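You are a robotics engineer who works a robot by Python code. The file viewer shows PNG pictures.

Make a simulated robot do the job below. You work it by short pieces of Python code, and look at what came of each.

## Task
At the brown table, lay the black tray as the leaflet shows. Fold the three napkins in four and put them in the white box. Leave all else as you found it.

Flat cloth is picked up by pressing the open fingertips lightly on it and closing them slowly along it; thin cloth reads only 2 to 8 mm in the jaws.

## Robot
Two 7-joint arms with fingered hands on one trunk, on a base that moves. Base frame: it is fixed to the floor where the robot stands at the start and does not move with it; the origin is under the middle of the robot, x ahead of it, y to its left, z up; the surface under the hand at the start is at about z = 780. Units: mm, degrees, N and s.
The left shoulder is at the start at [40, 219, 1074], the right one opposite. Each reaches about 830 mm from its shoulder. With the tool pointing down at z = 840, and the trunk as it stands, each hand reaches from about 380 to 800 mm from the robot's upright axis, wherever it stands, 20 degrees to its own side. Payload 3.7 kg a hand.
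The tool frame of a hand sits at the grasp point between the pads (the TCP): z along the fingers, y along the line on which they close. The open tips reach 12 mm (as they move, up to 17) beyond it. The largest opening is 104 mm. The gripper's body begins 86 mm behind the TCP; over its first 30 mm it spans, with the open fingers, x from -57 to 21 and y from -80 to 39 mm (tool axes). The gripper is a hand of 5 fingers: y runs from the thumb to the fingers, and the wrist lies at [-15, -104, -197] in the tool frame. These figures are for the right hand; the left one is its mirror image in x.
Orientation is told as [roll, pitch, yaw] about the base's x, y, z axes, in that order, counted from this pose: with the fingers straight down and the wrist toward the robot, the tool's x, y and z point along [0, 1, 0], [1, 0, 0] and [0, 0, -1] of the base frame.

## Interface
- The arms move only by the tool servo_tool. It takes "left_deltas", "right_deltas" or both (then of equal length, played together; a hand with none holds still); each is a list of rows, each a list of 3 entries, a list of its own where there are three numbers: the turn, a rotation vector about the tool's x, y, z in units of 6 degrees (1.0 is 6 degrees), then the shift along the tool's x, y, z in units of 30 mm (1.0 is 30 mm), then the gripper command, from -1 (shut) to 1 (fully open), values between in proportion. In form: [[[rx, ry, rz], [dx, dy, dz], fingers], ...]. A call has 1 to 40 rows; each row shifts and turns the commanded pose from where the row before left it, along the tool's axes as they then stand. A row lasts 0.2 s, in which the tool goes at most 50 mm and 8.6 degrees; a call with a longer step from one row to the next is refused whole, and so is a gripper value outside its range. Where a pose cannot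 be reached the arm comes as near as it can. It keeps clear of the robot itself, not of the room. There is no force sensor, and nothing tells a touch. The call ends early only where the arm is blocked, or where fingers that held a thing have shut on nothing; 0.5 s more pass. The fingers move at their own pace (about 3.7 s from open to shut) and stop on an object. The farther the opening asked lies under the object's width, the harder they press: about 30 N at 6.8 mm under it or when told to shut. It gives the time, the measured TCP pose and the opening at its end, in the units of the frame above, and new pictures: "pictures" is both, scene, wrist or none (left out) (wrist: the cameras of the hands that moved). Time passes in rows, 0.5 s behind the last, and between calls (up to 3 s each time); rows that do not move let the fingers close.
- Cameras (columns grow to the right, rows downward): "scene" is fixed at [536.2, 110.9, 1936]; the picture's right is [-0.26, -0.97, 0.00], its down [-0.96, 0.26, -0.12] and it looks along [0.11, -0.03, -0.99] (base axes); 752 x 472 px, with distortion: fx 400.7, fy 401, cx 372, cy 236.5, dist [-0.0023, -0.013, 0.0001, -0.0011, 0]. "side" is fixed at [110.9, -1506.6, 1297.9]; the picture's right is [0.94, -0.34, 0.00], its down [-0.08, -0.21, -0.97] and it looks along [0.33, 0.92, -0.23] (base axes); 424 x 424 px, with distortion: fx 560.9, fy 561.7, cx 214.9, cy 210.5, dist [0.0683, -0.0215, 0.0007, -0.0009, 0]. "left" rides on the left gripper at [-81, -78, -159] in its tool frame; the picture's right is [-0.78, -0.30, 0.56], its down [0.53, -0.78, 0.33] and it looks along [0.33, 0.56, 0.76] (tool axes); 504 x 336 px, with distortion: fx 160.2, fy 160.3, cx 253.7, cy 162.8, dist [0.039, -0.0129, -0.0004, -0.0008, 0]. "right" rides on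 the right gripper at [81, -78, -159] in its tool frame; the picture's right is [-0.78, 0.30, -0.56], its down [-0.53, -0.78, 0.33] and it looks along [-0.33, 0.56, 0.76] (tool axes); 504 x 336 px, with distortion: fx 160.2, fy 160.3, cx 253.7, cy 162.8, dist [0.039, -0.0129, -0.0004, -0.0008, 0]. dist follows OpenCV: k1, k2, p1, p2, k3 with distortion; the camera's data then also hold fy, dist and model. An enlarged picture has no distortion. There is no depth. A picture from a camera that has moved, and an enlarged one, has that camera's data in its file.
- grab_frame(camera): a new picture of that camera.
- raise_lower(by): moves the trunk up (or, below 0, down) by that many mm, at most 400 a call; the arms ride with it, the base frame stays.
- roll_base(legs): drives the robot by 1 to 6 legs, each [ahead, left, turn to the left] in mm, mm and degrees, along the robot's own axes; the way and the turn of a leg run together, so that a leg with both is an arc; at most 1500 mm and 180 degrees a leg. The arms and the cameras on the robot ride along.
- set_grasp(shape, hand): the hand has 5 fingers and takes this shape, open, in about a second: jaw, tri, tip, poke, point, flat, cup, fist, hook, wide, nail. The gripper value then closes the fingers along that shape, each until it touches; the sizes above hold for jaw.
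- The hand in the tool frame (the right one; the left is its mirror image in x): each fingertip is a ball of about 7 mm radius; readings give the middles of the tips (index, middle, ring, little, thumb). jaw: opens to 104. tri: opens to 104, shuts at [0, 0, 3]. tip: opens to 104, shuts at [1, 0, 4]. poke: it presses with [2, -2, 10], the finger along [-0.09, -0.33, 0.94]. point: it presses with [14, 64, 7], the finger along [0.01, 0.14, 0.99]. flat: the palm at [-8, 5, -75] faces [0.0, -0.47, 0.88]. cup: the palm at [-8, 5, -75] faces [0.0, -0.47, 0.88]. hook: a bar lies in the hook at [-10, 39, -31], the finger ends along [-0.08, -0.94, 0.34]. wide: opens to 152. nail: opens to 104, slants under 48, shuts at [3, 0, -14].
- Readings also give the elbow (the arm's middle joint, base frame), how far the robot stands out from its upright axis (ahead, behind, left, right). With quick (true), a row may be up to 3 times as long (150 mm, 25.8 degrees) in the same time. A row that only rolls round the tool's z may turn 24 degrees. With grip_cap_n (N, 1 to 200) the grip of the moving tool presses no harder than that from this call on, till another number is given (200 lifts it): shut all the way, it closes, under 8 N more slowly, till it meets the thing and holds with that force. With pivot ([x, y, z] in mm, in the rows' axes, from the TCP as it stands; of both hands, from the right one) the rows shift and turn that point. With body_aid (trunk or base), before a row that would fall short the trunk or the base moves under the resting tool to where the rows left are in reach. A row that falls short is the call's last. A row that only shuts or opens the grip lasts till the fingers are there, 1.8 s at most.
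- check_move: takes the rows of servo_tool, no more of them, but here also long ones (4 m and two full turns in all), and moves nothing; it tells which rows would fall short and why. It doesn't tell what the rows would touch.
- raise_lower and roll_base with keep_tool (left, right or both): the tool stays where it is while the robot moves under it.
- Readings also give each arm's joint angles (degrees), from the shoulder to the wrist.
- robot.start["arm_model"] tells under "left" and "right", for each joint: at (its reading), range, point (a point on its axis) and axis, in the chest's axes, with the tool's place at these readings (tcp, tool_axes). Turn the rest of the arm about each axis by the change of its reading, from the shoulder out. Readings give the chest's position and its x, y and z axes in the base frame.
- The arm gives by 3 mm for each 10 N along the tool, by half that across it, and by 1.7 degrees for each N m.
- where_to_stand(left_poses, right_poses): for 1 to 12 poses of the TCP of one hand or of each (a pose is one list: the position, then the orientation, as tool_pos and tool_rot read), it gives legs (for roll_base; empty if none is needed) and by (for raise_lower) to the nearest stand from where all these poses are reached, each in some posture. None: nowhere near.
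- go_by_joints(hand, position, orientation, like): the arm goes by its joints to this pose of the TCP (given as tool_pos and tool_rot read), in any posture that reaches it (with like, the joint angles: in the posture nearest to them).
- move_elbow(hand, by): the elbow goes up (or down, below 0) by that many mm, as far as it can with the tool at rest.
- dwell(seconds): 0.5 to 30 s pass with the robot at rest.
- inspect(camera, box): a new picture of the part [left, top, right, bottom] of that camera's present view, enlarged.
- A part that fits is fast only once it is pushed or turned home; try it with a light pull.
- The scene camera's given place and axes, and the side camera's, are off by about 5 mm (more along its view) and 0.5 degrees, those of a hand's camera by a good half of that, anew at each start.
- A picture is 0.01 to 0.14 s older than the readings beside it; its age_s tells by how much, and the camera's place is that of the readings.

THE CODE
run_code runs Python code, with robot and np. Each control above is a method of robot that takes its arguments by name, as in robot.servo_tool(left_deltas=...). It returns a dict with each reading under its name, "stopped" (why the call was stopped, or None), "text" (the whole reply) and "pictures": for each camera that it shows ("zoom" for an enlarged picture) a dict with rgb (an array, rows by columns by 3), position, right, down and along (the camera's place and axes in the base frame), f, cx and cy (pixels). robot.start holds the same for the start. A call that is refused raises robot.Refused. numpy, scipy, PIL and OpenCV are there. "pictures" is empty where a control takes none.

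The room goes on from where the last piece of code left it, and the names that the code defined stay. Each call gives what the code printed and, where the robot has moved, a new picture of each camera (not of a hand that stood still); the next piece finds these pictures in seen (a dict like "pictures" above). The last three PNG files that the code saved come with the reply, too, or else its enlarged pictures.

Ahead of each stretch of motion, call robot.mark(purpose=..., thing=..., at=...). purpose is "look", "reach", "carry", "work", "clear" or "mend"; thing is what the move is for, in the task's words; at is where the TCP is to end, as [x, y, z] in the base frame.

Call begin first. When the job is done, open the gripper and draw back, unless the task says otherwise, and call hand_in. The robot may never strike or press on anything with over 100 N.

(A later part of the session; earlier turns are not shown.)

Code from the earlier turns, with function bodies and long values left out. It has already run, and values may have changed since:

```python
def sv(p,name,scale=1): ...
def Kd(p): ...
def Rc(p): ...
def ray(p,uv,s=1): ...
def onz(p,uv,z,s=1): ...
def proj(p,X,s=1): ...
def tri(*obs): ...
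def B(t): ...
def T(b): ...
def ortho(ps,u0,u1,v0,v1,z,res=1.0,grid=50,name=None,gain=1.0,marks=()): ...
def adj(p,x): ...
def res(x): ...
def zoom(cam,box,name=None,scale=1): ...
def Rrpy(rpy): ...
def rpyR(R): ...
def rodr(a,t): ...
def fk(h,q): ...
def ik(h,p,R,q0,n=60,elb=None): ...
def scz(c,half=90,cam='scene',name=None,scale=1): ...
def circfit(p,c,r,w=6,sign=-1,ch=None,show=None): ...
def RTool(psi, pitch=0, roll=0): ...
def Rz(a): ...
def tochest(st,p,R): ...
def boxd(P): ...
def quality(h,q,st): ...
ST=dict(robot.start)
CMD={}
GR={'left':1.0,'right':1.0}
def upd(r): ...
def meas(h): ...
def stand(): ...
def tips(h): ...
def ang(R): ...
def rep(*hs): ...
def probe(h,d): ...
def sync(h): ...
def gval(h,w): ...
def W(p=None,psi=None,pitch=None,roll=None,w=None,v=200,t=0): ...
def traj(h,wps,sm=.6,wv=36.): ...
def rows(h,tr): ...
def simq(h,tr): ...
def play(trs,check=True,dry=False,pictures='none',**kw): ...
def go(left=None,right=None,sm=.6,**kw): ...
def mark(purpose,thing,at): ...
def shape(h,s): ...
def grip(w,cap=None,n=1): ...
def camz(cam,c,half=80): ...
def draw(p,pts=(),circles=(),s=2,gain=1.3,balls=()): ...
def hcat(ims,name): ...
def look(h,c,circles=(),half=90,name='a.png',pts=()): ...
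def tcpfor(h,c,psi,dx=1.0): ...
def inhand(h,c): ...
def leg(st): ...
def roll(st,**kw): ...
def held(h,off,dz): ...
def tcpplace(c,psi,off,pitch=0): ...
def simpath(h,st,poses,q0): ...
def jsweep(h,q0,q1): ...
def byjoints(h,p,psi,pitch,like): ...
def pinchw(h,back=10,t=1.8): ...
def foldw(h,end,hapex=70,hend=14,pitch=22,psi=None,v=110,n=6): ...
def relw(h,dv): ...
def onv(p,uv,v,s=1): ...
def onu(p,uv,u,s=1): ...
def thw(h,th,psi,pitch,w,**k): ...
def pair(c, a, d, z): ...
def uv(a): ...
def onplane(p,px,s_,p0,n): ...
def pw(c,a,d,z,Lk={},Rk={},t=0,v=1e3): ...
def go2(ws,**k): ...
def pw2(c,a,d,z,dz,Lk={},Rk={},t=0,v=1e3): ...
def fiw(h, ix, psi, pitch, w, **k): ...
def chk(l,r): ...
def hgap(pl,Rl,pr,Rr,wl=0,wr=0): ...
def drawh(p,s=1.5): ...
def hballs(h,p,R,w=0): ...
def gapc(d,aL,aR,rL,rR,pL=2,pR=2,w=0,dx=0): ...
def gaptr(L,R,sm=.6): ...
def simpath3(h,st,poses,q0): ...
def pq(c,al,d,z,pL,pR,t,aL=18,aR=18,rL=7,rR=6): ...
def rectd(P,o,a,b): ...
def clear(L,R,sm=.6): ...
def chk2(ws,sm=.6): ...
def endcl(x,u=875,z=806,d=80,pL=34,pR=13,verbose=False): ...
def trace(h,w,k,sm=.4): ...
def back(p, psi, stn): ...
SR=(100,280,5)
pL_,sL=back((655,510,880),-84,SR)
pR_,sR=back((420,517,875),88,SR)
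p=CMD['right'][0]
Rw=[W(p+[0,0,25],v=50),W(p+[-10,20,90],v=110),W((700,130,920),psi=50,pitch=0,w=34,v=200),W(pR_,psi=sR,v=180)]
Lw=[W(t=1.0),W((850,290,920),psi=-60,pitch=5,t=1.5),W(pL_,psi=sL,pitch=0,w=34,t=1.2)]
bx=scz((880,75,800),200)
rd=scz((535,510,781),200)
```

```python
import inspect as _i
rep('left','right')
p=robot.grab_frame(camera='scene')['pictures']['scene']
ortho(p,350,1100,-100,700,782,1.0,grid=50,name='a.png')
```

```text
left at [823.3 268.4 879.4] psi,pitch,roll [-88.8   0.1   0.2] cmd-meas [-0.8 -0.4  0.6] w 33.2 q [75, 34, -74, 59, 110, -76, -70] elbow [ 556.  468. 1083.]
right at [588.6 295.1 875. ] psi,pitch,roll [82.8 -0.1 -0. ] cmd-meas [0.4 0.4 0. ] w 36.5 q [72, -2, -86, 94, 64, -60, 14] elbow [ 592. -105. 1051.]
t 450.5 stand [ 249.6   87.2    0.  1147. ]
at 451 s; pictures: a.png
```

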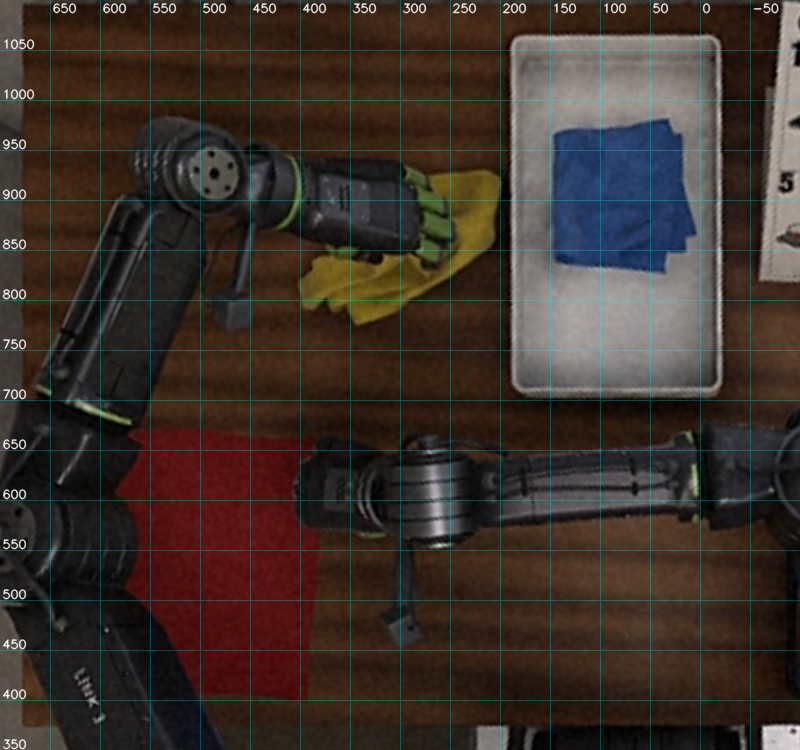

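```python
mark('reach','red napkin',(660,510,880))
r=roll((100,280,5)); print(r['stopped'])
rep('left','right')
p=r['pictures']['scene']
a=ortho(p,350,750,300,720,782,0.6,grid=50,name='a.png')
pl=robot.grab_frame(camera='left')['pictures']['left']; pr=robot.grab_frame(camera='right')['pictures']['right']
ortho(pl,350,750,300,720,782,0.6,grid=50,name='b.png')
ortho(pr,350,750,300,720,782,0.6,grid=50,name='c.png')
```

```text
None
left at [654.3 507.2 879.3] psi,pitch,roll [-83.8  -0.    0. ] cmd-meas [-0.1 -0.1 -0.2] w 33.2 q [75, 34, -74, 59, 110, -76, -70] elbow [ 371.  684. 1083.]
right at [419.  514.7 874.7] psi,pitch,roll [87.8 -0.1  0. ] cmd-meas [-0.4  0.   0.2] w 36.5 q [72, -2, -86, 94, 64, -60, 14] elbow [ 457.  117. 1051.]
t 452.9 stand [ 101.8  274.4    4.8 1147.2]
at 453 s; pictures: scene, right, left, side, a.png, b.png, c.png
```

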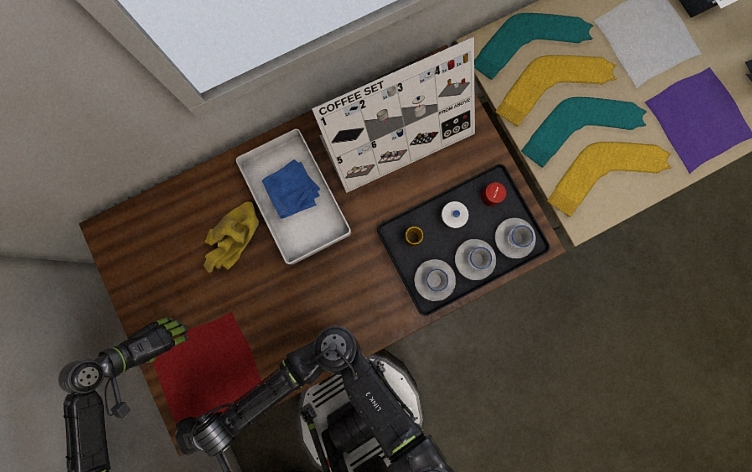

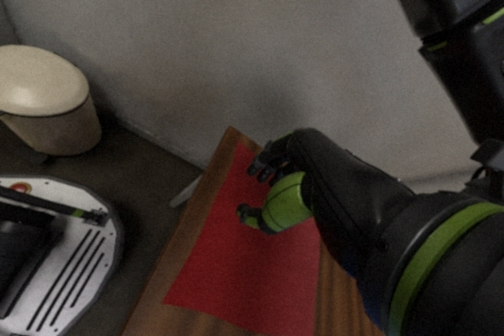

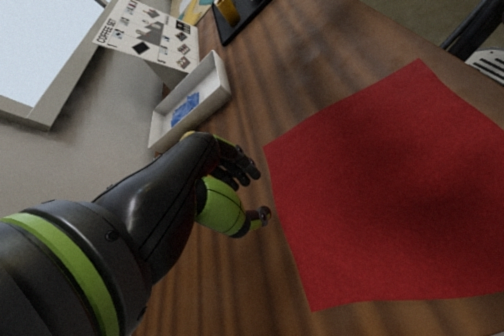

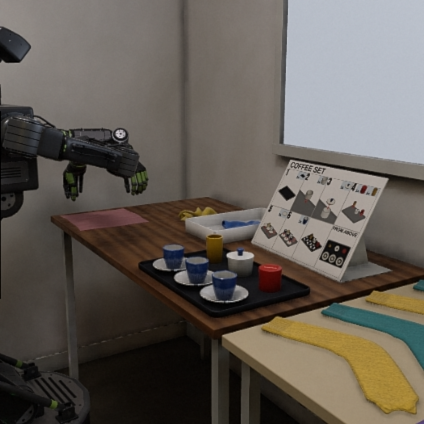

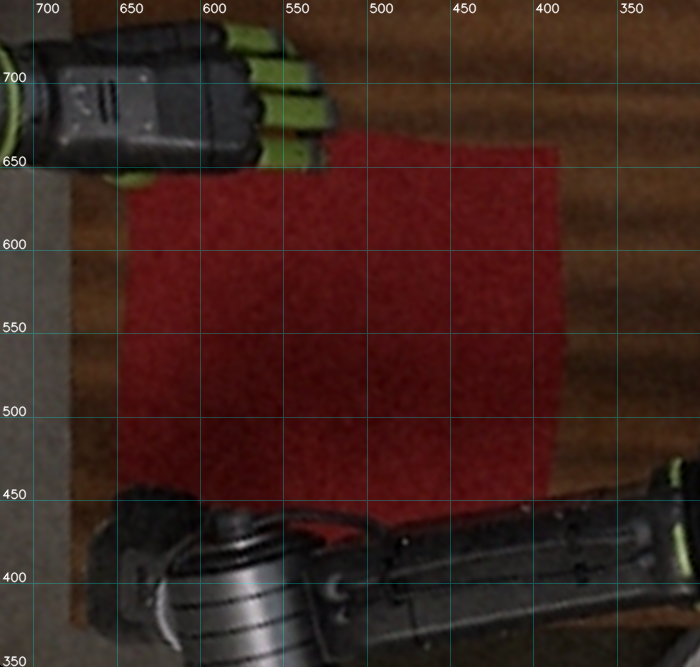

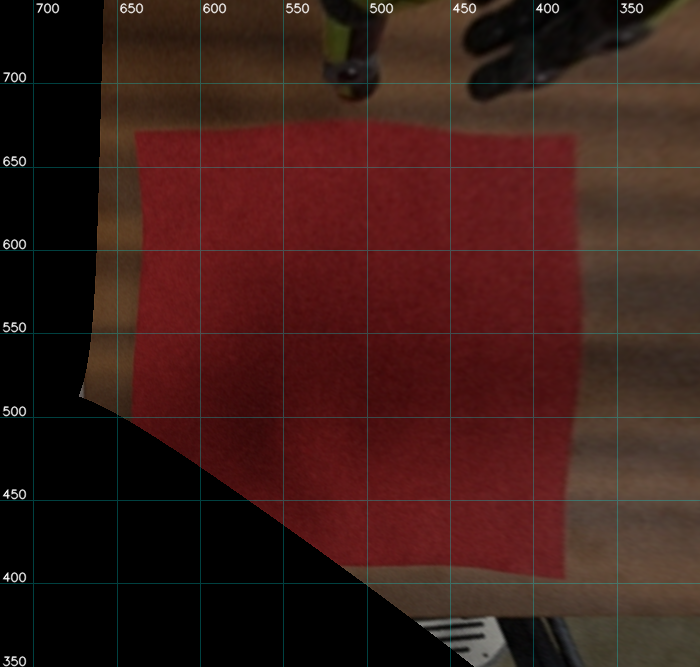

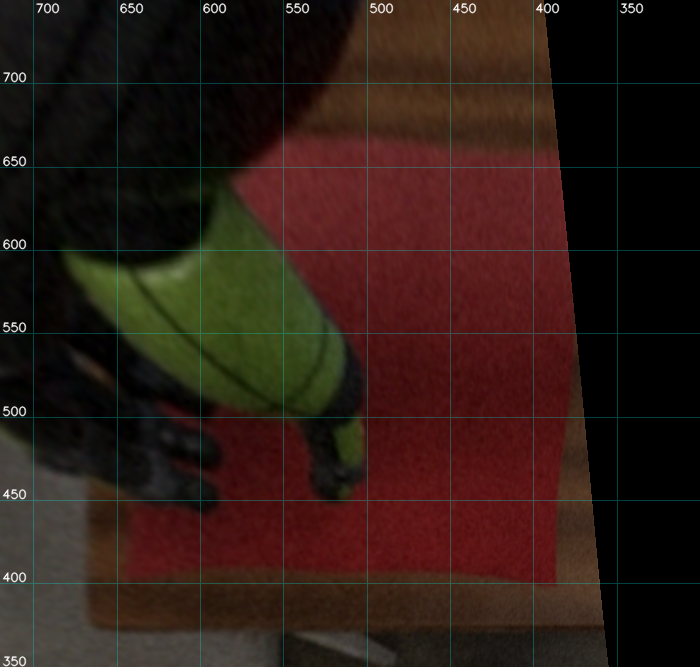

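```python
st=stand(); print(st)
for psi in (-84,-88,-92):
    print(psi)
    for o in simpath3('left',st,[(654,507,879,-84,0,0),(663,507,791,psi,0,0),(661,507,930,psi,0,0),(661,400,915,psi,0,0),(661,245,800,psi,0,0)],ST['left_joint angles']): print('  ',o)
for o in simpath3('right',st,[(419,515,875,88,0,0),(423,515,786,88,0,0),(425,515,925,88,0,0),(425,400,910,88,0,0),(425,245,795,88,0,0)],ST['right_joint angles']): print('  ',o)
print([j['range'] for j in robot.start['arm_model']['left']['joints']] if 'joints' in robot.start['arm_model']['left'] else robot.start['arm_model']['left'])
```

```text
(np.float64(101.78355314599906), np.float64(274.3874055217833), 4.800000000000001, 1147.2)
-84
   ([75, 34, -74, 58, 110, -76, -72], [39, 154], [372, 679, 1083], 0.1)
   ([68, 28, -74, 44, 110, -72, -83], [42, 141], [381, 647, 1046], 0.0)
   ([80, 34, -73, 57, 111, -81, -69], [34, 154], [379, 676, 1107], 0.0)
   ([79, 25, -76, 62, 108, -72, -58], [43, 140], [402, 636, 1098], 0.0)
   ([71, 2, -81, 44, 102, -59, -58], [25, 99], [423, 509, 1046], 0.1)
-88
   ([75, 34, -74, 58, 110, -76, -72], [39, 154], [372, 679, 1083], 0.1)
   ([69, 26, -74, 40, 111, -75, -88], [38, 137], [388, 636, 1047], 0.0)
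   ([80, 32, -73, 53, 112, -84, -74], [31, 151], [385, 668, 1108], 0.0)
   ([79, 24, -75, 59, 109, -75, -63], [40, 138], [406, 628, 1098], 0.0)
   ([71, 0, -80, 39, 103, -62, -64], [23, 96], [424, 498, 1048], 0.1)
-92
   ([75, 34, -74, 58, 110, -76, -72], [39, 154], [372, 679, 1083], 0.1)
   ([70, 23, -74, 35, 111, -79, -93], [33, 134], [395, 624, 1050], 0.0)
   ([81, 30, -73, 50, 112, -87, -78], [28, 148], [391, 660, 1110], 0.0)
   ([80, 22, -75, 55, 110, -78, -68], [37, 135], [410, 619, 1099], 0.0)
   ([71, -3, -79, 34, 105, -65, -71], [20, 93], [424, 484, 1050], 0.1)
   ([72, -3, -86, 92, 65, -59, 12], [20, 94], [455, 118, 1051], 0.1)
   ([64, -3, -92, 85, 59, -50, 8], [20, 86], [437, 117, 1007], 0.0)
   ([77, -3, -82, 93, 70, -63, 12], [20, 97], [462, 121, 1078], 0.0)
   ([74, 18, -82, 114, 70, -63, 12], [30, 129], [461, 6, 1065], 0.0)
   ([60, 47, -89, 123, 67, -47, -9], [21, 125], [376, -144, 1033], 0.0)
{'at': [41.29, 76.33, -5.01, 115.11, 77.15, -94.72, 25.66], 'range': [[-66.0, 170.0], [-23.0, 147.0], [-147.0, 147.0], [2.0, 144.0], [-164.0, 164.0], [-115.0, 115.0], [-172.0, 172.0]], 'point': [[38.6, 148.7, 0.9], [38.6, 217.2, 1.0], [53.4, 309.7, -15.7], [104.2, 525.1, -42.8], [175.8, 502.0, 16.5], [307.5, 416.0, 138.6], [341.1, 416.0, 95.0]], 'axis': [[0.0, -1.0, -0.0018], [0.7505, -0.0012, 0.6608], [-0.1562, -0.972, 0.1756], [0.5741, -0.234, -0.7846], [-0.6615, 0.4322, -0.6129], [-0.3427, -0.9011, -0.2655], [-0.6103, -0.0012, 0.7922]], 'slides': [False, False, False, False, False, False, False], 'tcp': [414.0, 401.3, -57.6], 'tool_axes': [[-0.0003, 1.0, 0.0014], [0.9999, 0.0003, 0.0107], [0.0107, 0.0014, -0.9999]]}
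at 453 s; pictures: none, as the robot has not moved
```

```python
mark('reach','red napkin',(663,507,791))
L=[W((663,507,812),-88,0,0,w=34,t=0.8),W((663,507,791),t=0.6)]
R=[W((424,515,808),88,0,0,w=34,t=0.8),W((424,515,786.5),t=0.6)]
go(left=L,right=R,sm=.4,grip_cap_n=20)
rep('left','right')
a=camz('left',(663,507,785),60); b=camz('right',(424,515,785),60)
hcat([draw(a,[],[],balls=tips('left')),draw(b,[],[],balls=tips('right'))],'a.png')
print(tips('left'),tips('right'))
```

```text
left at [663.3 507.4 794.3] psi,pitch,roll [-88.1  -0.   -0.1] cmd-meas [-0.3 -0.4 -3.3] w 34.3 q [69, 25, -72, 42, 109, -76, -86] elbow [ 386.  641. 1046.]
right at [424.  515.2 788.7] psi,pitch,roll [87.9 -0.1 -0.1] cmd-meas [ 0.  -0.2 -2.2] w 31.3 q [63, -2, -91, 87, 58, -51, 8] elbow [ 439.  117. 1006.]
t 455.2 stand [ 101.9  274.3    4.8 1147.1]
[[657.3 484.9 790.3]
 [675.  484.6 790.3]
 [692.6 484.4 794. ]
 [706.6 482.9 806. ]
 [662.5 532.1 790.9]] [[420.  537.1 784.6]
 [436.  538.2 784.9]
 [453.5 533.7 788.6]
 [467.6 536.  800.1]
 [422.7 496.1 786.7]]
at 456 s; pictures: scene, right, left, side
```

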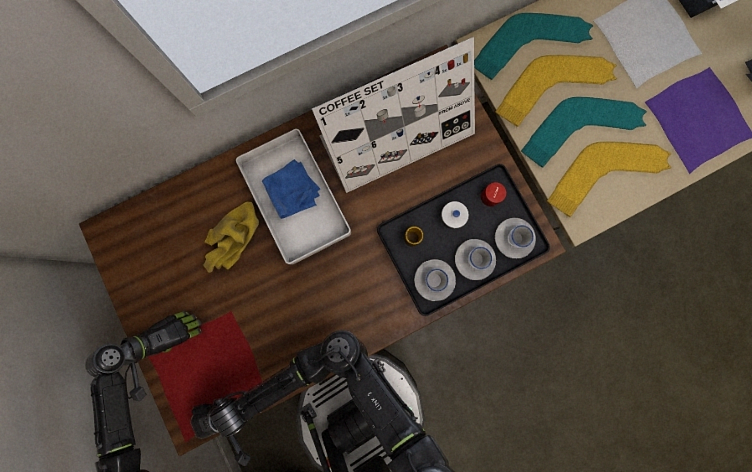

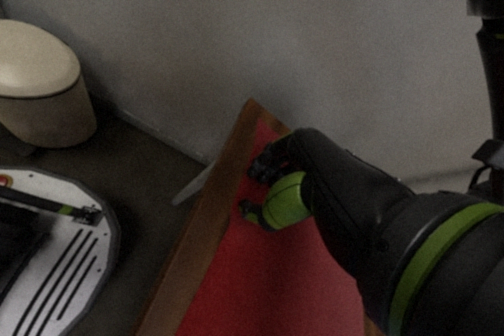

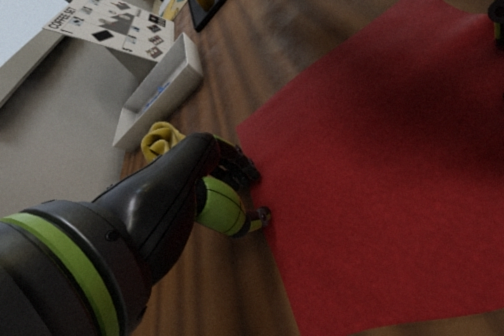

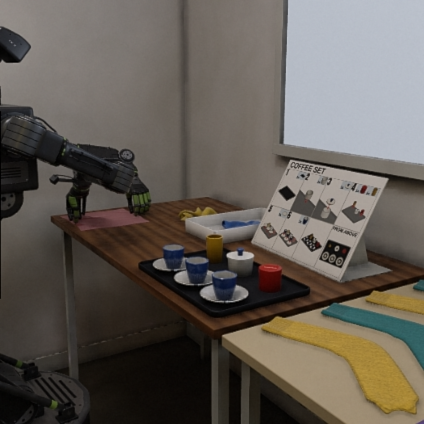

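```python
mark('reach','red napkin',(663,507,791))
go(left=[W(t=0.2),W(w=15,t=1.0)],right=[W((424,515,785.3),88,1.5,0,t=0.2),W(w=15,t=1.0)],sm=.2,grip_cap_n=20)
rep('left','right')
a=camz('left',(663,507,785),50); b=camz('right',(424,515,785),50)
hcat([a['rgb'],b['rgb']],'a.png')
```

```text
STOPPED stopped in row 3 (left hand): the held thing left the tool; the commanded pose is now the measured one
t: 457.7
left_tool_pos: [542.1, 636.8, 795.1]
left_tool_rot: [0.0, -0.4, -75.8]
left_grip_width: 30.0
left_shape: jaw
left_fingertips: [[-5.7, 25.9, 4.8], [10.9, 23.2, 4.0], [28.0, 21.8, -0.1], [43.1, 22.8, -11.9], [0.2, -23.0, 3.0]]
left_joint angles: [68.7, 25.4, -72.2, 41.4, 108.9, -75.9, -86.5]
left_elbow: [241.8, 708.0, 1046.0]
right_tool_pos: [304.8, 595.3, 790.2]
right_tool_rot: [0.0, -1.8, 100.3]
right_grip_width: 29.7
right_shape: jaw
right_fingertips: [[5.6, 22.5, 4.9], [-10.6, 23.9, 5.4], [-27.2, 21.2, 0.3], [-43.1, 24.1, -11.4], [-0.1, -25.7, 3.0]]
right_joint angles: [62.8, -1.0, -91.0, 87.7, 57.6, -49.9, 8.2]
right_elbow: [404.1, 202.1, 1003.1]
left joints allow a turn about the tool's z of: [10.0, -210.0]
right joints allow a turn about the tool's z of: [70.0, -70.0]
trunk travel left (down, up): [-385.0, 87.0]
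robot x, y, heading: [41.6, 289.7, 17.0]
stands out: [640.0, 350.0, 410.0, 270.0]
chest position: [41.4, 294.1, 1147.1]
chest axes: [[0.9552, 0.2958, -0.0023], [-0.2958, 0.9552, -0.0015], [0.0018, 0.0021, 1.0]]
stopped in row 3 (left hand): the held thing left the tool; the commanded pose is now the measured one
Traceback (most recent call last):
  File "code153", line 3, in <module>
    go(left=[W(t=0.2),W(w=15,t=1.0)],right=[W((424,515,785.3),88,1.5,0,t=0.2),W(w=15,t=1.0)],sm=.2,grip_cap_n=20)
    ~~^^^^^^^^^^^^^^^^^^^^^^^^^^^^^^^^^^^^^^^^^^^^^^^^^^^^^^^^^^^^^^^^^^^^^^^^^^^^^^^^^^^^^^^^^^^^^^^^^^^^^^^^^^^
  File "code15", line 57, in go
    return play({h:traj(h,w,sm) for h,w in (('left',left),('right',right)) if w},**kw)
  File "code15", line 54, in play
    raise RuntimeError('stopped')
RuntimeError: stopped
at 458 s; pictures: scene, left, side
```

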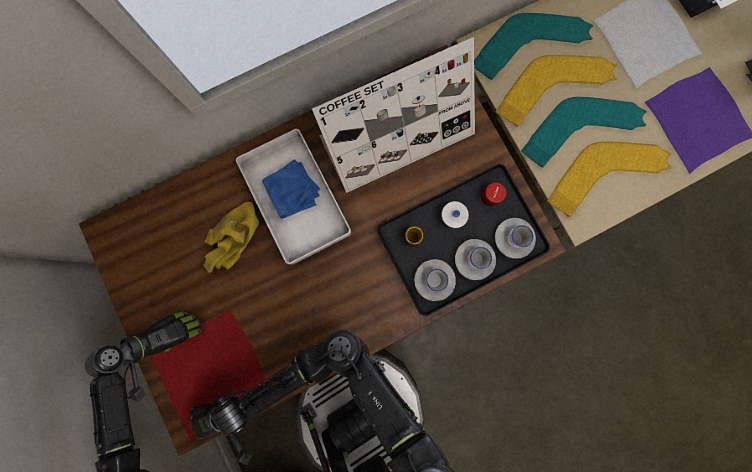

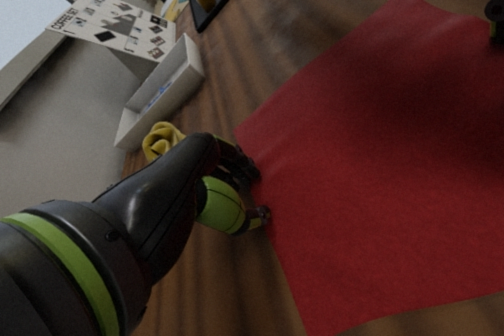

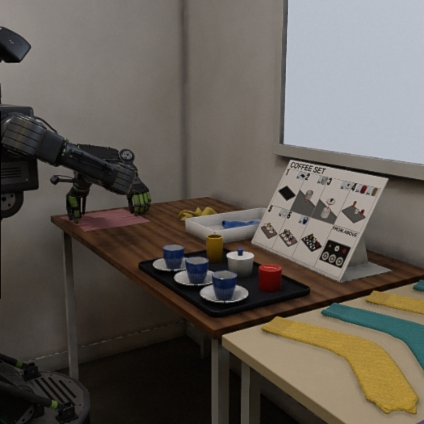

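```python
for h in ('left','right'): sync(h); GR[h]=ST[h+'_grip_width']/52-1
rep('left','right')
go(left=[W((663,507,791),-88,0,0,w=29,t=0.4),W(w=15,t=0.8)],right=[W((424,515,785.8),88,1.5,0,w=29,t=0.4),W(w=15,t=0.8)],sm=.2,grip_cap_n=20)
rep('left','right')
a=camz('left',(663,507,785),50); b=camz('right',(424,515,785),50)
hcat([a['rgb'],b['rgb']],'a.png')
```

```text
left at [664.4 507.9 795.1] psi,pitch,roll [-88.    0.4   0. ] cmd-meas [-0.6 -0.1 -1. ] w 30.0 q [69, 25, -72, 41, 109, -76, -86] elbow [ 386.  641. 1046.]
right at [423.7 517.4 790.2] psi,pitch,roll [88.1  1.8  0. ] cmd-meas [ 0.2 -1.5 -1.4] w 29.7 q [63, -1, -91, 88, 58, -50, 8] elbow [ 438.  112. 1003.]
t 457.7 stand [ 101.9  274.4    4.8 1147.1]
STOPPED stopped in row 4 (left hand): the held thing left the tool; the commanded pose is now the measured one
t: 459.9
left_tool_pos: [541.6, 636.5, 795.0]
left_tool_rot: [-0.1, -0.3, -75.8]
left_grip_width: 25.1
left_shape: jaw
left_fingertips: [[-7.0, 22.4, 4.3], [10.7, 18.9, 3.9], [28.3, 20.2, 1.2], [42.5, 22.4, -11.8], [-0.5, -21.5, 3.4]]
left_joint angles: [68.6, 25.5, -72.2, 41.7, 108.7, -75.8, -86.2]
left_elbow: [240.9, 709.0, 1046.0]
right_tool_pos: [305.3, 594.4, 788.4]
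right_tool_rot: [0.0, -1.5, 100.4]
right_grip_width: 18.6
right_shape: jaw
right_fingertips: [[6.3, 12.5, 2.5], [-10.4, 16.2, 2.6], [-27.9, 11.3, -0.5], [-43.1, 11.9, -12.1], [0.7, -13.3, 1.2]]
right_joint angles: [62.7, -1.0, -91.1, 87.5, 57.7, -50.0, 7.9]
right_elbow: [404.1, 202.0, 1001.9]
left joints allow a turn about the tool's z of: [10.0, -210.0]
right joints allow a turn about the tool's z of: [70.0, -70.0]
trunk travel left (down, up): [-385.0, 87.0]
robot x, y, heading: [41.6, 289.7, 17.0]
stands out: [640.0, 350.0, 410.0, 270.0]
chest position: [41.3, 294.1, 1147.1]
chest axes: [[0.9552, 0.2959, -0.0022], [-0.2959, 0.9552, -0.0015], [0.0017, 0.0021, 1.0]]
stopped in row 4 (left hand): the held thing left the tool; the commanded pose is now the measured one
Traceback (most recent call last):
  File "code154", line 4, in <module>
    go(left=[W((663,507,791),-88,0,0,w=29,t=0.4),W(w=15,t=0.8)],right=[W((424,515,785.8),88,1.5,0,w=29,t=0.4),W(w=15,t=0.8)],sm=.2,grip_cap_n=20)
    ~~^^^^^^^^^^^^^^^^^^^^^^^^^^^^^^^^^^^^^^^^^^^^^^^^^^^^^^^^^^^^^^^^^^^^^^^^^^^^^^^^^^^^^^^^^^^^^^^^^^^^^^^^^^^^^^^^^^^^^^^^^^^^^^^^^^^^^^^^^^^
  File "code15", line 57, in go
    return play({h:traj(h,w,sm) for h,w in (('left',left),('right',right)) if w},**kw)
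  File "code15", line 54, in play
    raise RuntimeError('stopped')
RuntimeError: stopped
at 460 s; pictures: scene, right, left, side
```

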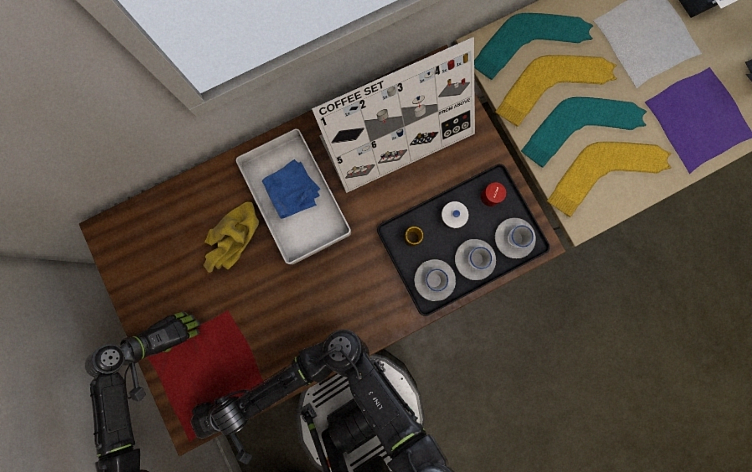

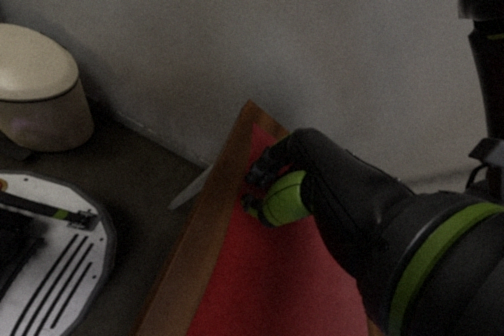

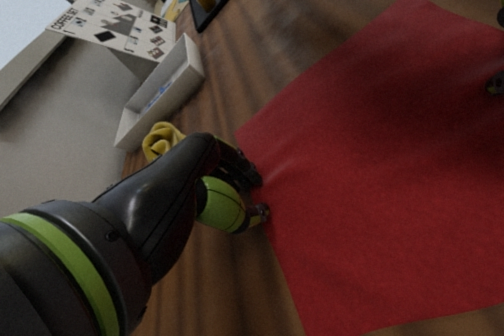

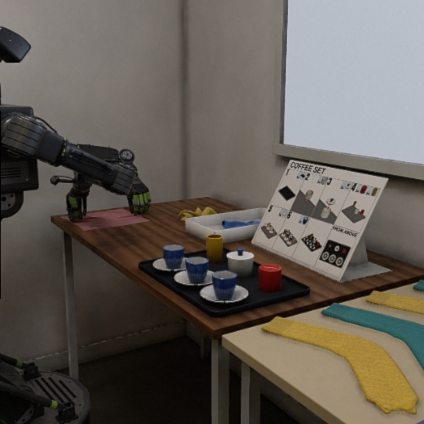

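```python
for h in ('left','right'): sync(h); GR[h]=ST[h+'_grip_width']/52-1
rep('left','right')
a=camz('left',(663,507,785),50); b=camz('right',(424,515,785),50)
g=lambda im:(255*(im/255.)**(1/1.6)).astype(np.uint8)
hcat([g(a['rgb']),g(b['rgb'])],'a.png')
```

```text
left at [663.9 507.7 795. ] psi,pitch,roll [-88.    0.3  -0.1] cmd-meas [-0.5  0.7 -0.9] w 25.1 q [69, 26, -72, 42, 109, -76, -86] elbow [ 385.  642. 1046.]
right at [424.  516.5 788.4] psi,pitch,roll [88.2  1.5 -0. ] cmd-meas [-0.2 -0.  -1.3] w 18.6 q [63, -1, -91, 88, 58, -50, 8] elbow [ 438.  112. 1002.]
t 459.9 stand [ 101.9  274.4    4.8 1147.1]
at 461 s; pictures: scene, side, a.png
```

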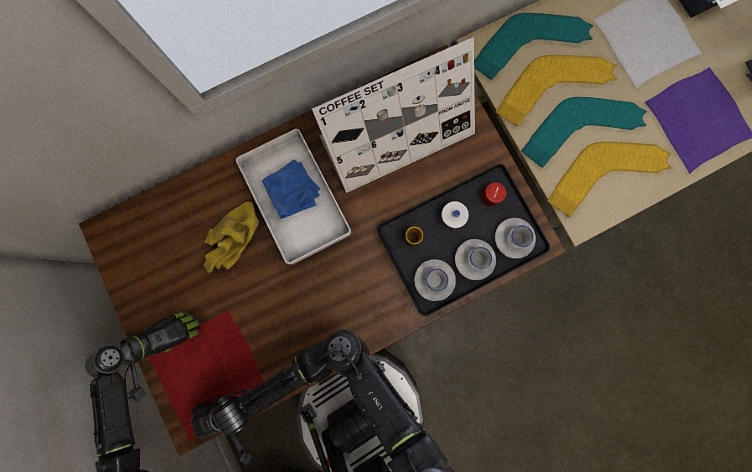

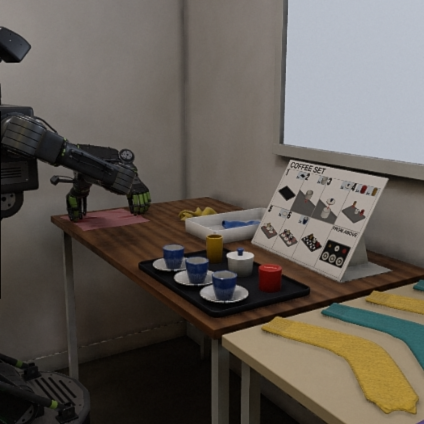

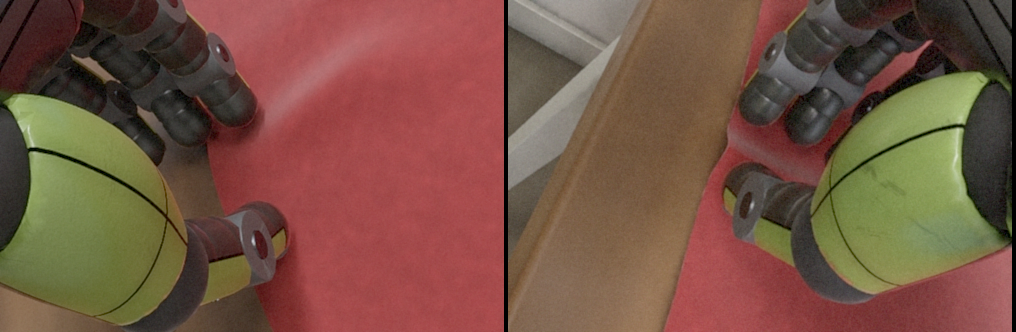

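```python
pl=robot.grab_frame(camera='left')['pictures']['left']
a=camz('left',(663,507,785),90)
t=tips('left'); print(t)
ortho(a,600,740,440,580,785,0.2,grid=20,name='a.png',gain=1.5,marks=[x[:2] for x in t])
sv(draw(a,[],[],balls=t),'b.png')
```

```text
[[657.7 485.  790.8]
 [675.2 489.1 791.2]
 [692.9 488.5 793.9]
 [707.2 486.8 806.8]
 [662.6 529.1 791.5]]
at 461 s; pictures: a.png, b.png
```

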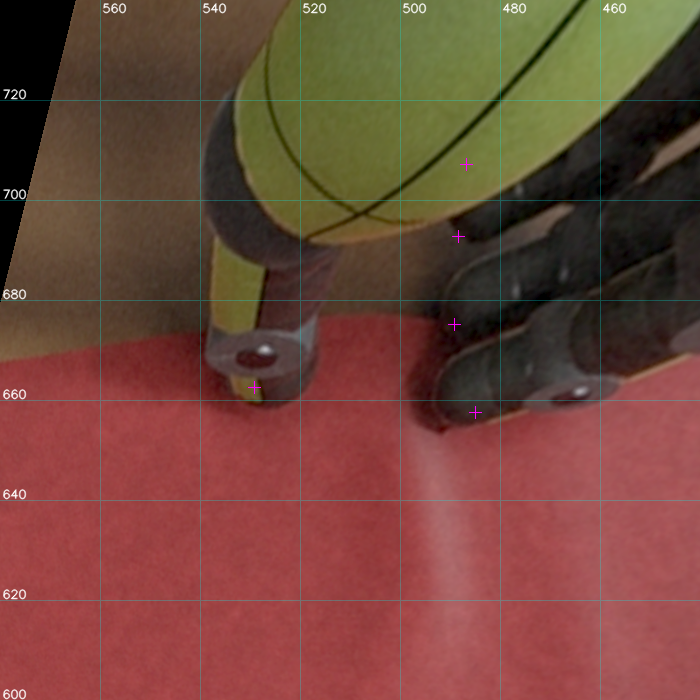

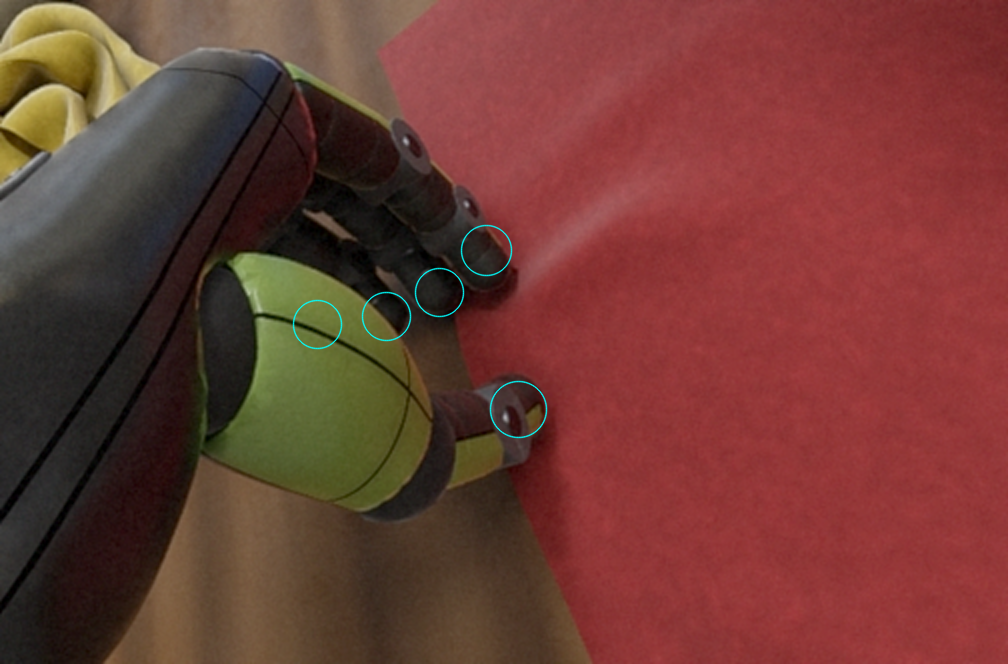

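```python
def trygo(*a,**k):
    try: return go(*a,**k)
    except RuntimeError as e:
        print('ERR',str(e)[:300])
def closerow(w,hands=('left','right'),cap=20,n=1):
    g={h:gval(h,w) for h in hands}
    r=upd(robot.servo_tool(pictures='none',grip_cap_n=cap,**{h+'_deltas':[[[0,0,0],[0,0,0],float(g[h])]]*n for h in hands}))
    for h in hands: GR[h]=g[h]
    if r.get('stopped'):
        print('stopped',r['stopped'])
        for h in hands: sync(h)
    return r
def presscl(tg,w,cap=20):
    args={}
    for h,(p,psi,pitch,rl) in tg.items():
        t=np.array([np.r_[p,psi,pitch,rl,GR[h]],np.r_[p,psi,pitch,rl,gval(h,w)]])
        args[h+'_deltas']=rows(h,t); args[h+'_deltas'][1][0]=[0,0,0]; args[h+'_deltas'][1][1]=[0,0,0]
    r=upd(robot.servo_tool(pictures='none',grip_cap_n=cap,**args))
    for h,(p,psi,pitch,rl) in tg.items(): CMD[h]=(np.array(p,float),RTool(psi,pitch,rl)); GR[h]=gval(h,w)
    if r.get('stopped'):
        print('stopped',r['stopped'])
        for h in tg: sync(h)
presscl({'left':((663,507,791.5),-88,0,0),'right':((424,515.5,785.5),88,1.5,0)},0,cap=16)
rep('left','right')
a=camz('left',(663,507,785),50); b=camz('right',(424,515,785),50)
hcat([g(a['rgb']),g(b['rgb'])],'a.png')
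```

```text
left at [663.4 506.1 795.5] psi,pitch,roll [-88.    0.2   0.1] cmd-meas [-0.4  0.9 -4. ] w 0.0 q [69, 25, -72, 42, 109, -76, -86] elbow [ 386.  641. 1046.]
right at [424.  515.3 788.7] psi,pitch,roll [88.1  1.6 -0.1] cmd-meas [ 0.   0.2 -3.2] w 0.0 q [63, -1, -91, 88, 58, -50, 8] elbow [ 437.  111. 1002.]
t 462.9 stand [ 101.9  274.4    4.8 1147.4]
at 463 s; pictures: scene, right, left, side, a.png
```

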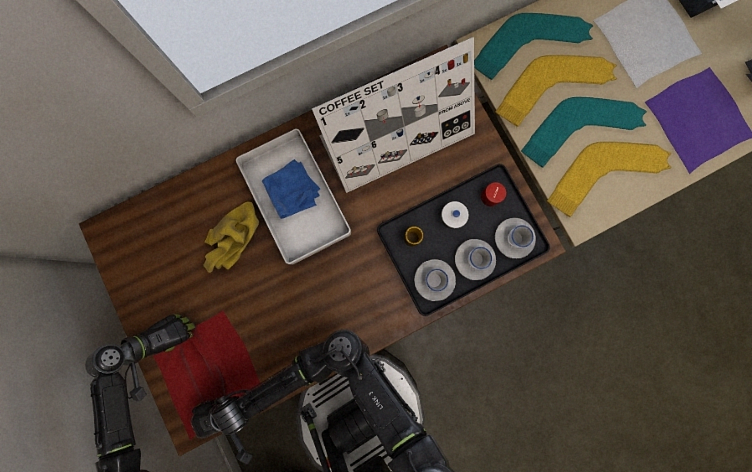

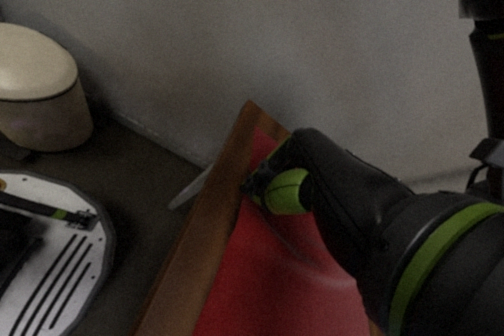

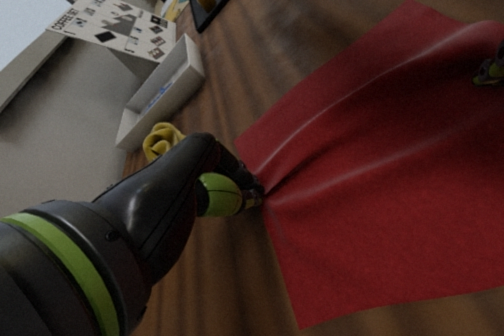

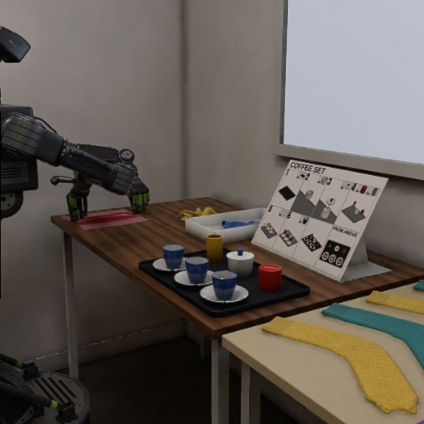

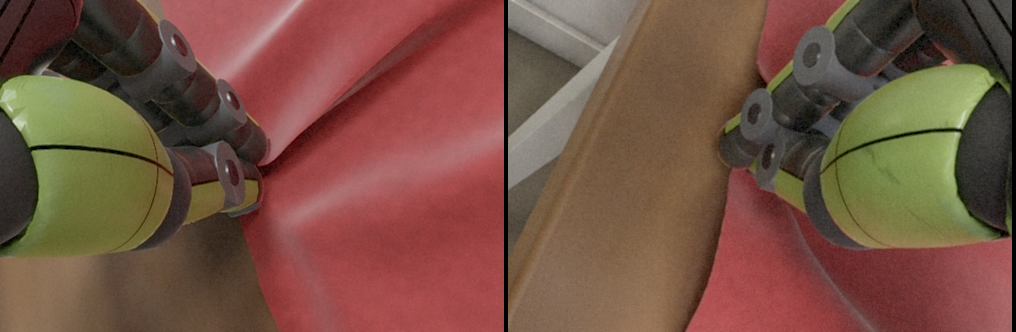

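```python
mark('work','red napkin',(661,507,930))
trygo(left=[W((662,507,835),t=0.7)],right=[W((425,515,828),t=0.7)],sm=.4)
rep('left','right')
a=camz('left',(663,507,820),70); b=camz('right',(424,515,815),70)
hcat([g(a['rgb']),g(b['rgb'])],'a.png')
s=camz('side',(540,510,820),170); sv(g(s['rgb']),'b.png')
```

```text
left at [661.9 506.3 834.2] psi,pitch,roll [-88.    0.3  -0.1] cmd-meas [0.1 0.7 0.8] w 0.0 q [71, 28, -71, 48, 108, -78, -80] elbow [ 382.  657. 1060.]
right at [425.3 514.9 828.6] psi,pitch,roll [88.1  1.5 -0. ] cmd-meas [-0.3  0.1 -0.6] w 0.0 q [66, 0, -88, 91, 60, -54, 10] elbow [ 446.  110. 1020.]
t 465.4 stand [ 101.9  274.3    4.8 1147.1]
at 465 s; pictures: scene, right, left, side, a.png, b.png
```

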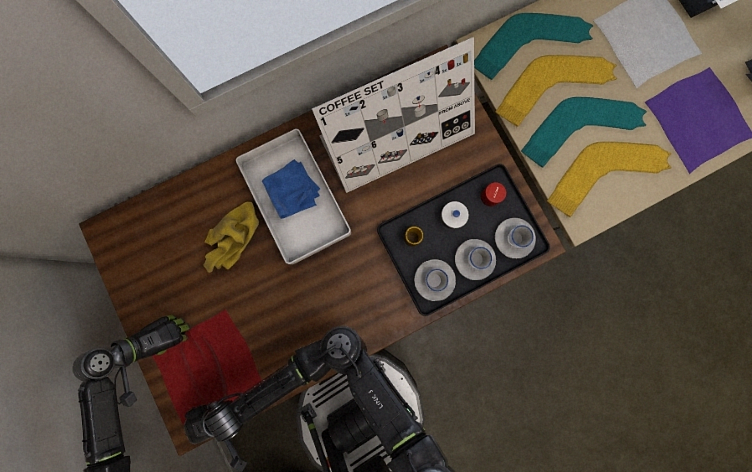

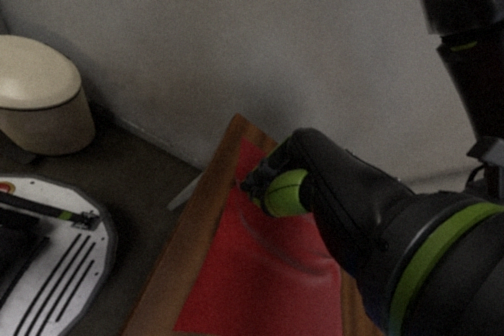

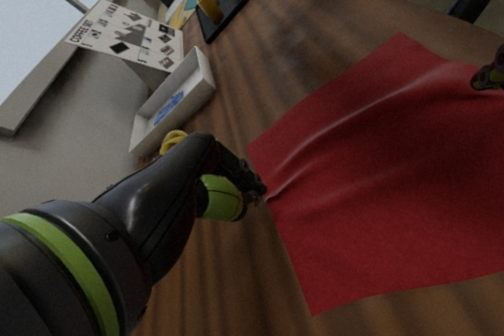

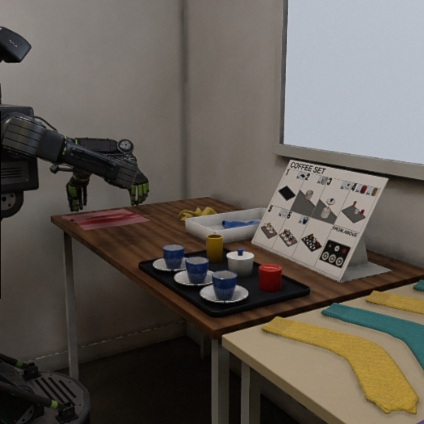

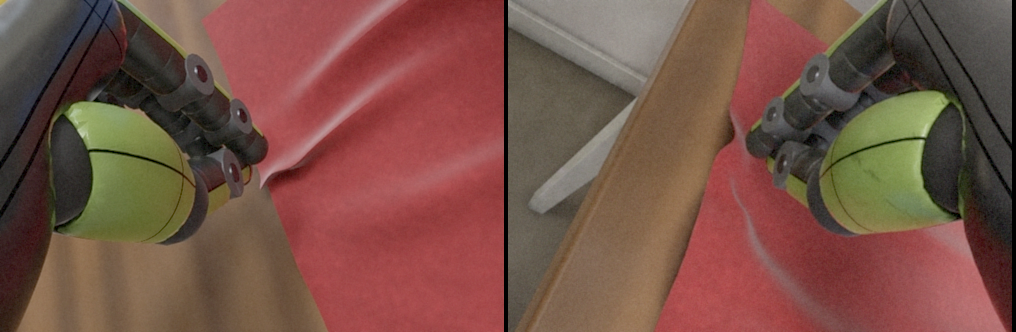

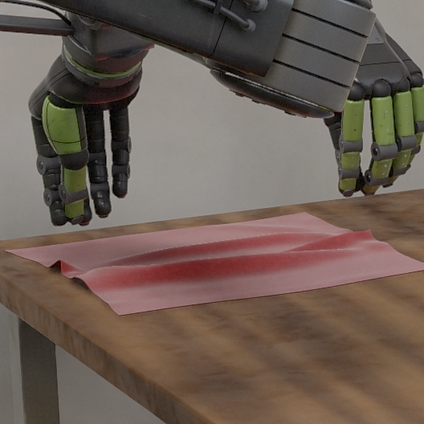

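```python
pl=robot.grab_frame(camera='left')['pictures']['left']; pr=robot.grab_frame(camera='right')['pictures']['right']
ortho(pl,370,720,340,690,782,0.45,grid=50,name='a.png',gain=1.5)
a=camz('right',(424,515,785),150)
ortho([pr,a],370,720,340,690,782,0.45,grid=50,name='b.png',gain=1.5)
```

```text
at 465 s; pictures: a.png, b.png
```

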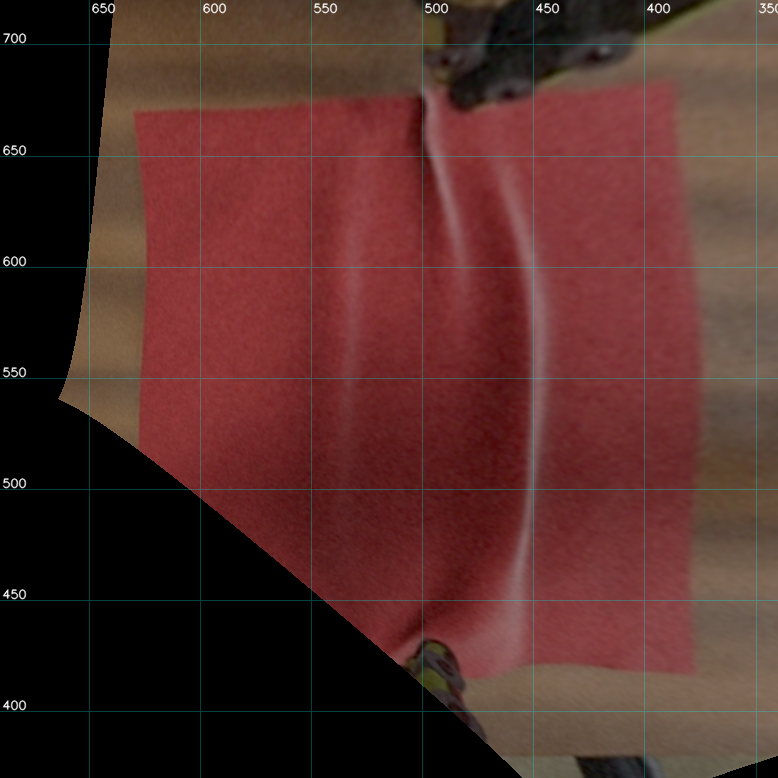

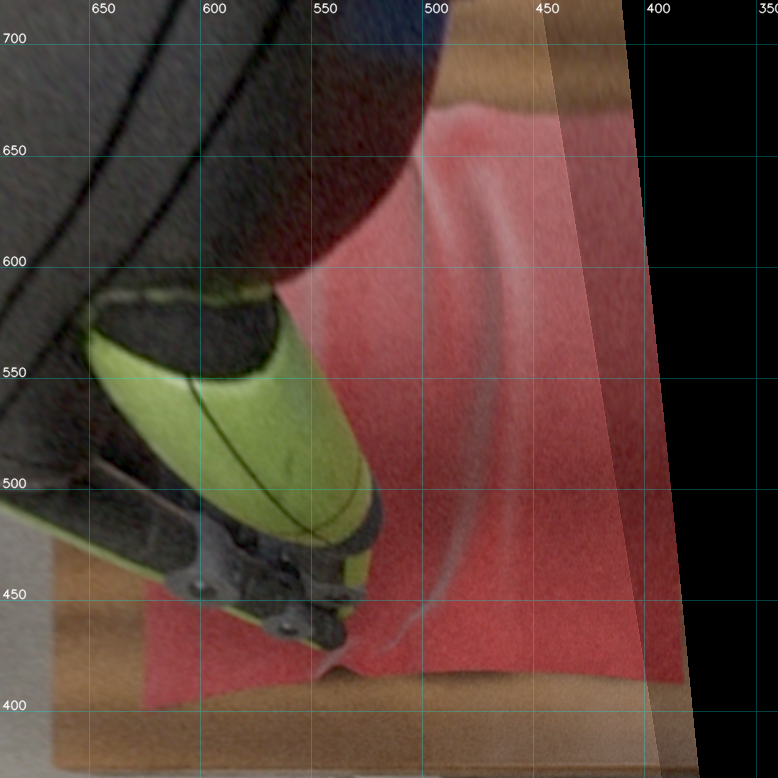

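```python
mark('mend','red napkin',(655,505,791))
closerow  # helper kept
L=[W((657,505,822),-88,0,0,w=50,t=0.6),W((655,505,806),t=0.9),W((655,505,791.3),t=0.5)]
R=[W((434,510,818),88,1,0,w=50,t=0.6),W((437,510,802),t=0.9),W((437,510,785.7),t=0.5)]
trygo(left=L,right=R,sm=.4,grip_cap_n=20)
rep('left','right')
a0=camz('left',(655,505,785),60); b0=camz('right',(437,510,785),60)
hcat([g(a0['rgb']),g(b0['rgb'])],'a.png')
```

```text
left at [654.9 503.7 794.3] psi,pitch,roll [-88.    0.4   0.1] cmd-meas [ 0.1  1.3 -3. ] w 50.2 q [67, 28, -70, 47, 107, -75, -84] elbow [ 378.  651. 1040.]
right at [437.  510.8 789.1] psi,pitch,roll [88.2  0.9  0.2] cmd-meas [-0.  -0.8 -3.4] w 51.0 q [63, 0, -90, 86, 60, -50, 4] elbow [ 438.  109. 1003.]
t 468.3 stand [ 101.9  274.3    4.8 1147.3]
at 468 s; pictures: scene, right, left, side, a.png
```

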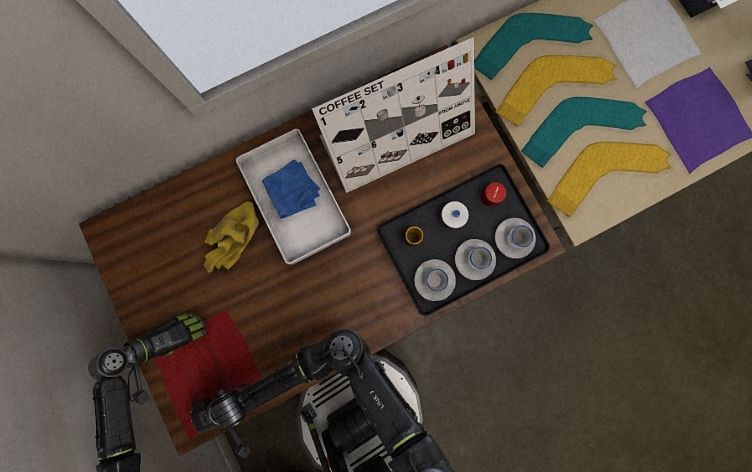

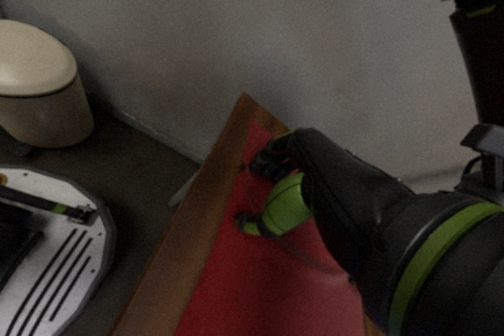

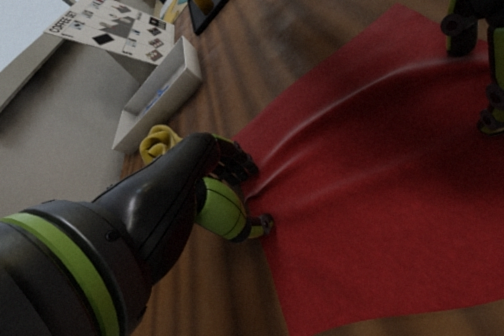

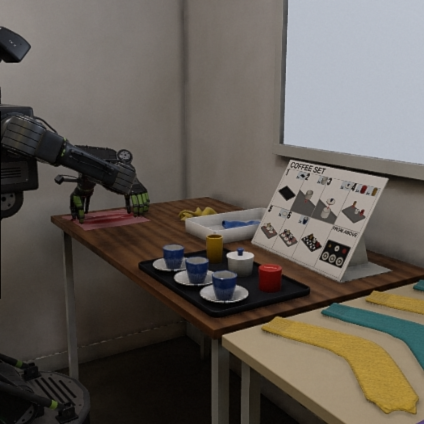

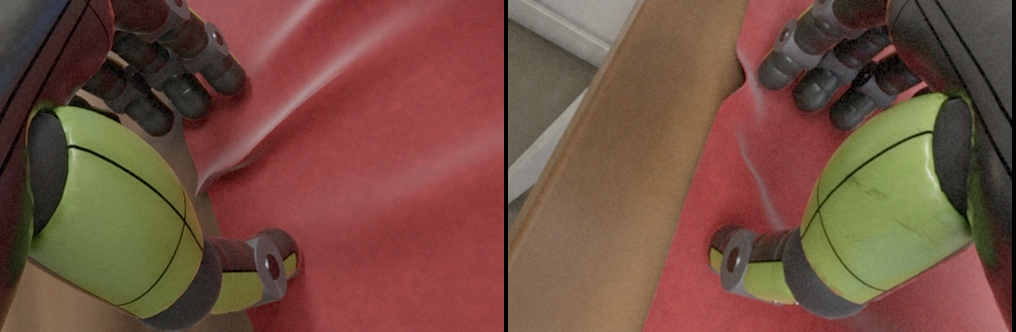

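```python
closerow(16,cap=20)
rep('left','right')
a=camz('left',(655,505,785),60); b=camz('right',(437,510,785),60)
hcat([g(a['rgb']),g(b['rgb'])],'a.png')
s=camz('side',(540,510,800),170); sv(g(s['rgb']),'b.png')
print(tips('left'),tips('right'))
```

```text
left at [655.2 503.9 792.8] psi,pitch,roll [-88.    0.3   0. ] cmd-meas [-0.2  1.1 -1.5] w 12.4 q [67, 27, -70, 47, 107, -75, -84] elbow [ 378.  651. 1040.]
right at [437.2 510.4 787.3] psi,pitch,roll [88.2  1.1  0.2] cmd-meas [-0.2 -0.4 -1.6] w 12.7 q [63, 0, -90, 86, 60, -50, 4] elbow [ 438.  108. 1002.]
t 469.6 stand [ 101.9  274.4    4.8 1147.2]
[[649.6 494.6 790.1]
 [665.6 495.5 790. ]
 [682.9 496.  793.1]
 [698.3 494.9 804.1]
 [654.3 507.8 793.4]] [[432.6 519.1 785.2]
 [448.  520.  783.9]
 [465.5 519.  786.7]
 [481.1 520.1 798.9]
 [436.1 505.6 786.9]]
at 470 s; pictures: scene, right, left, side, a.png, b.png
```

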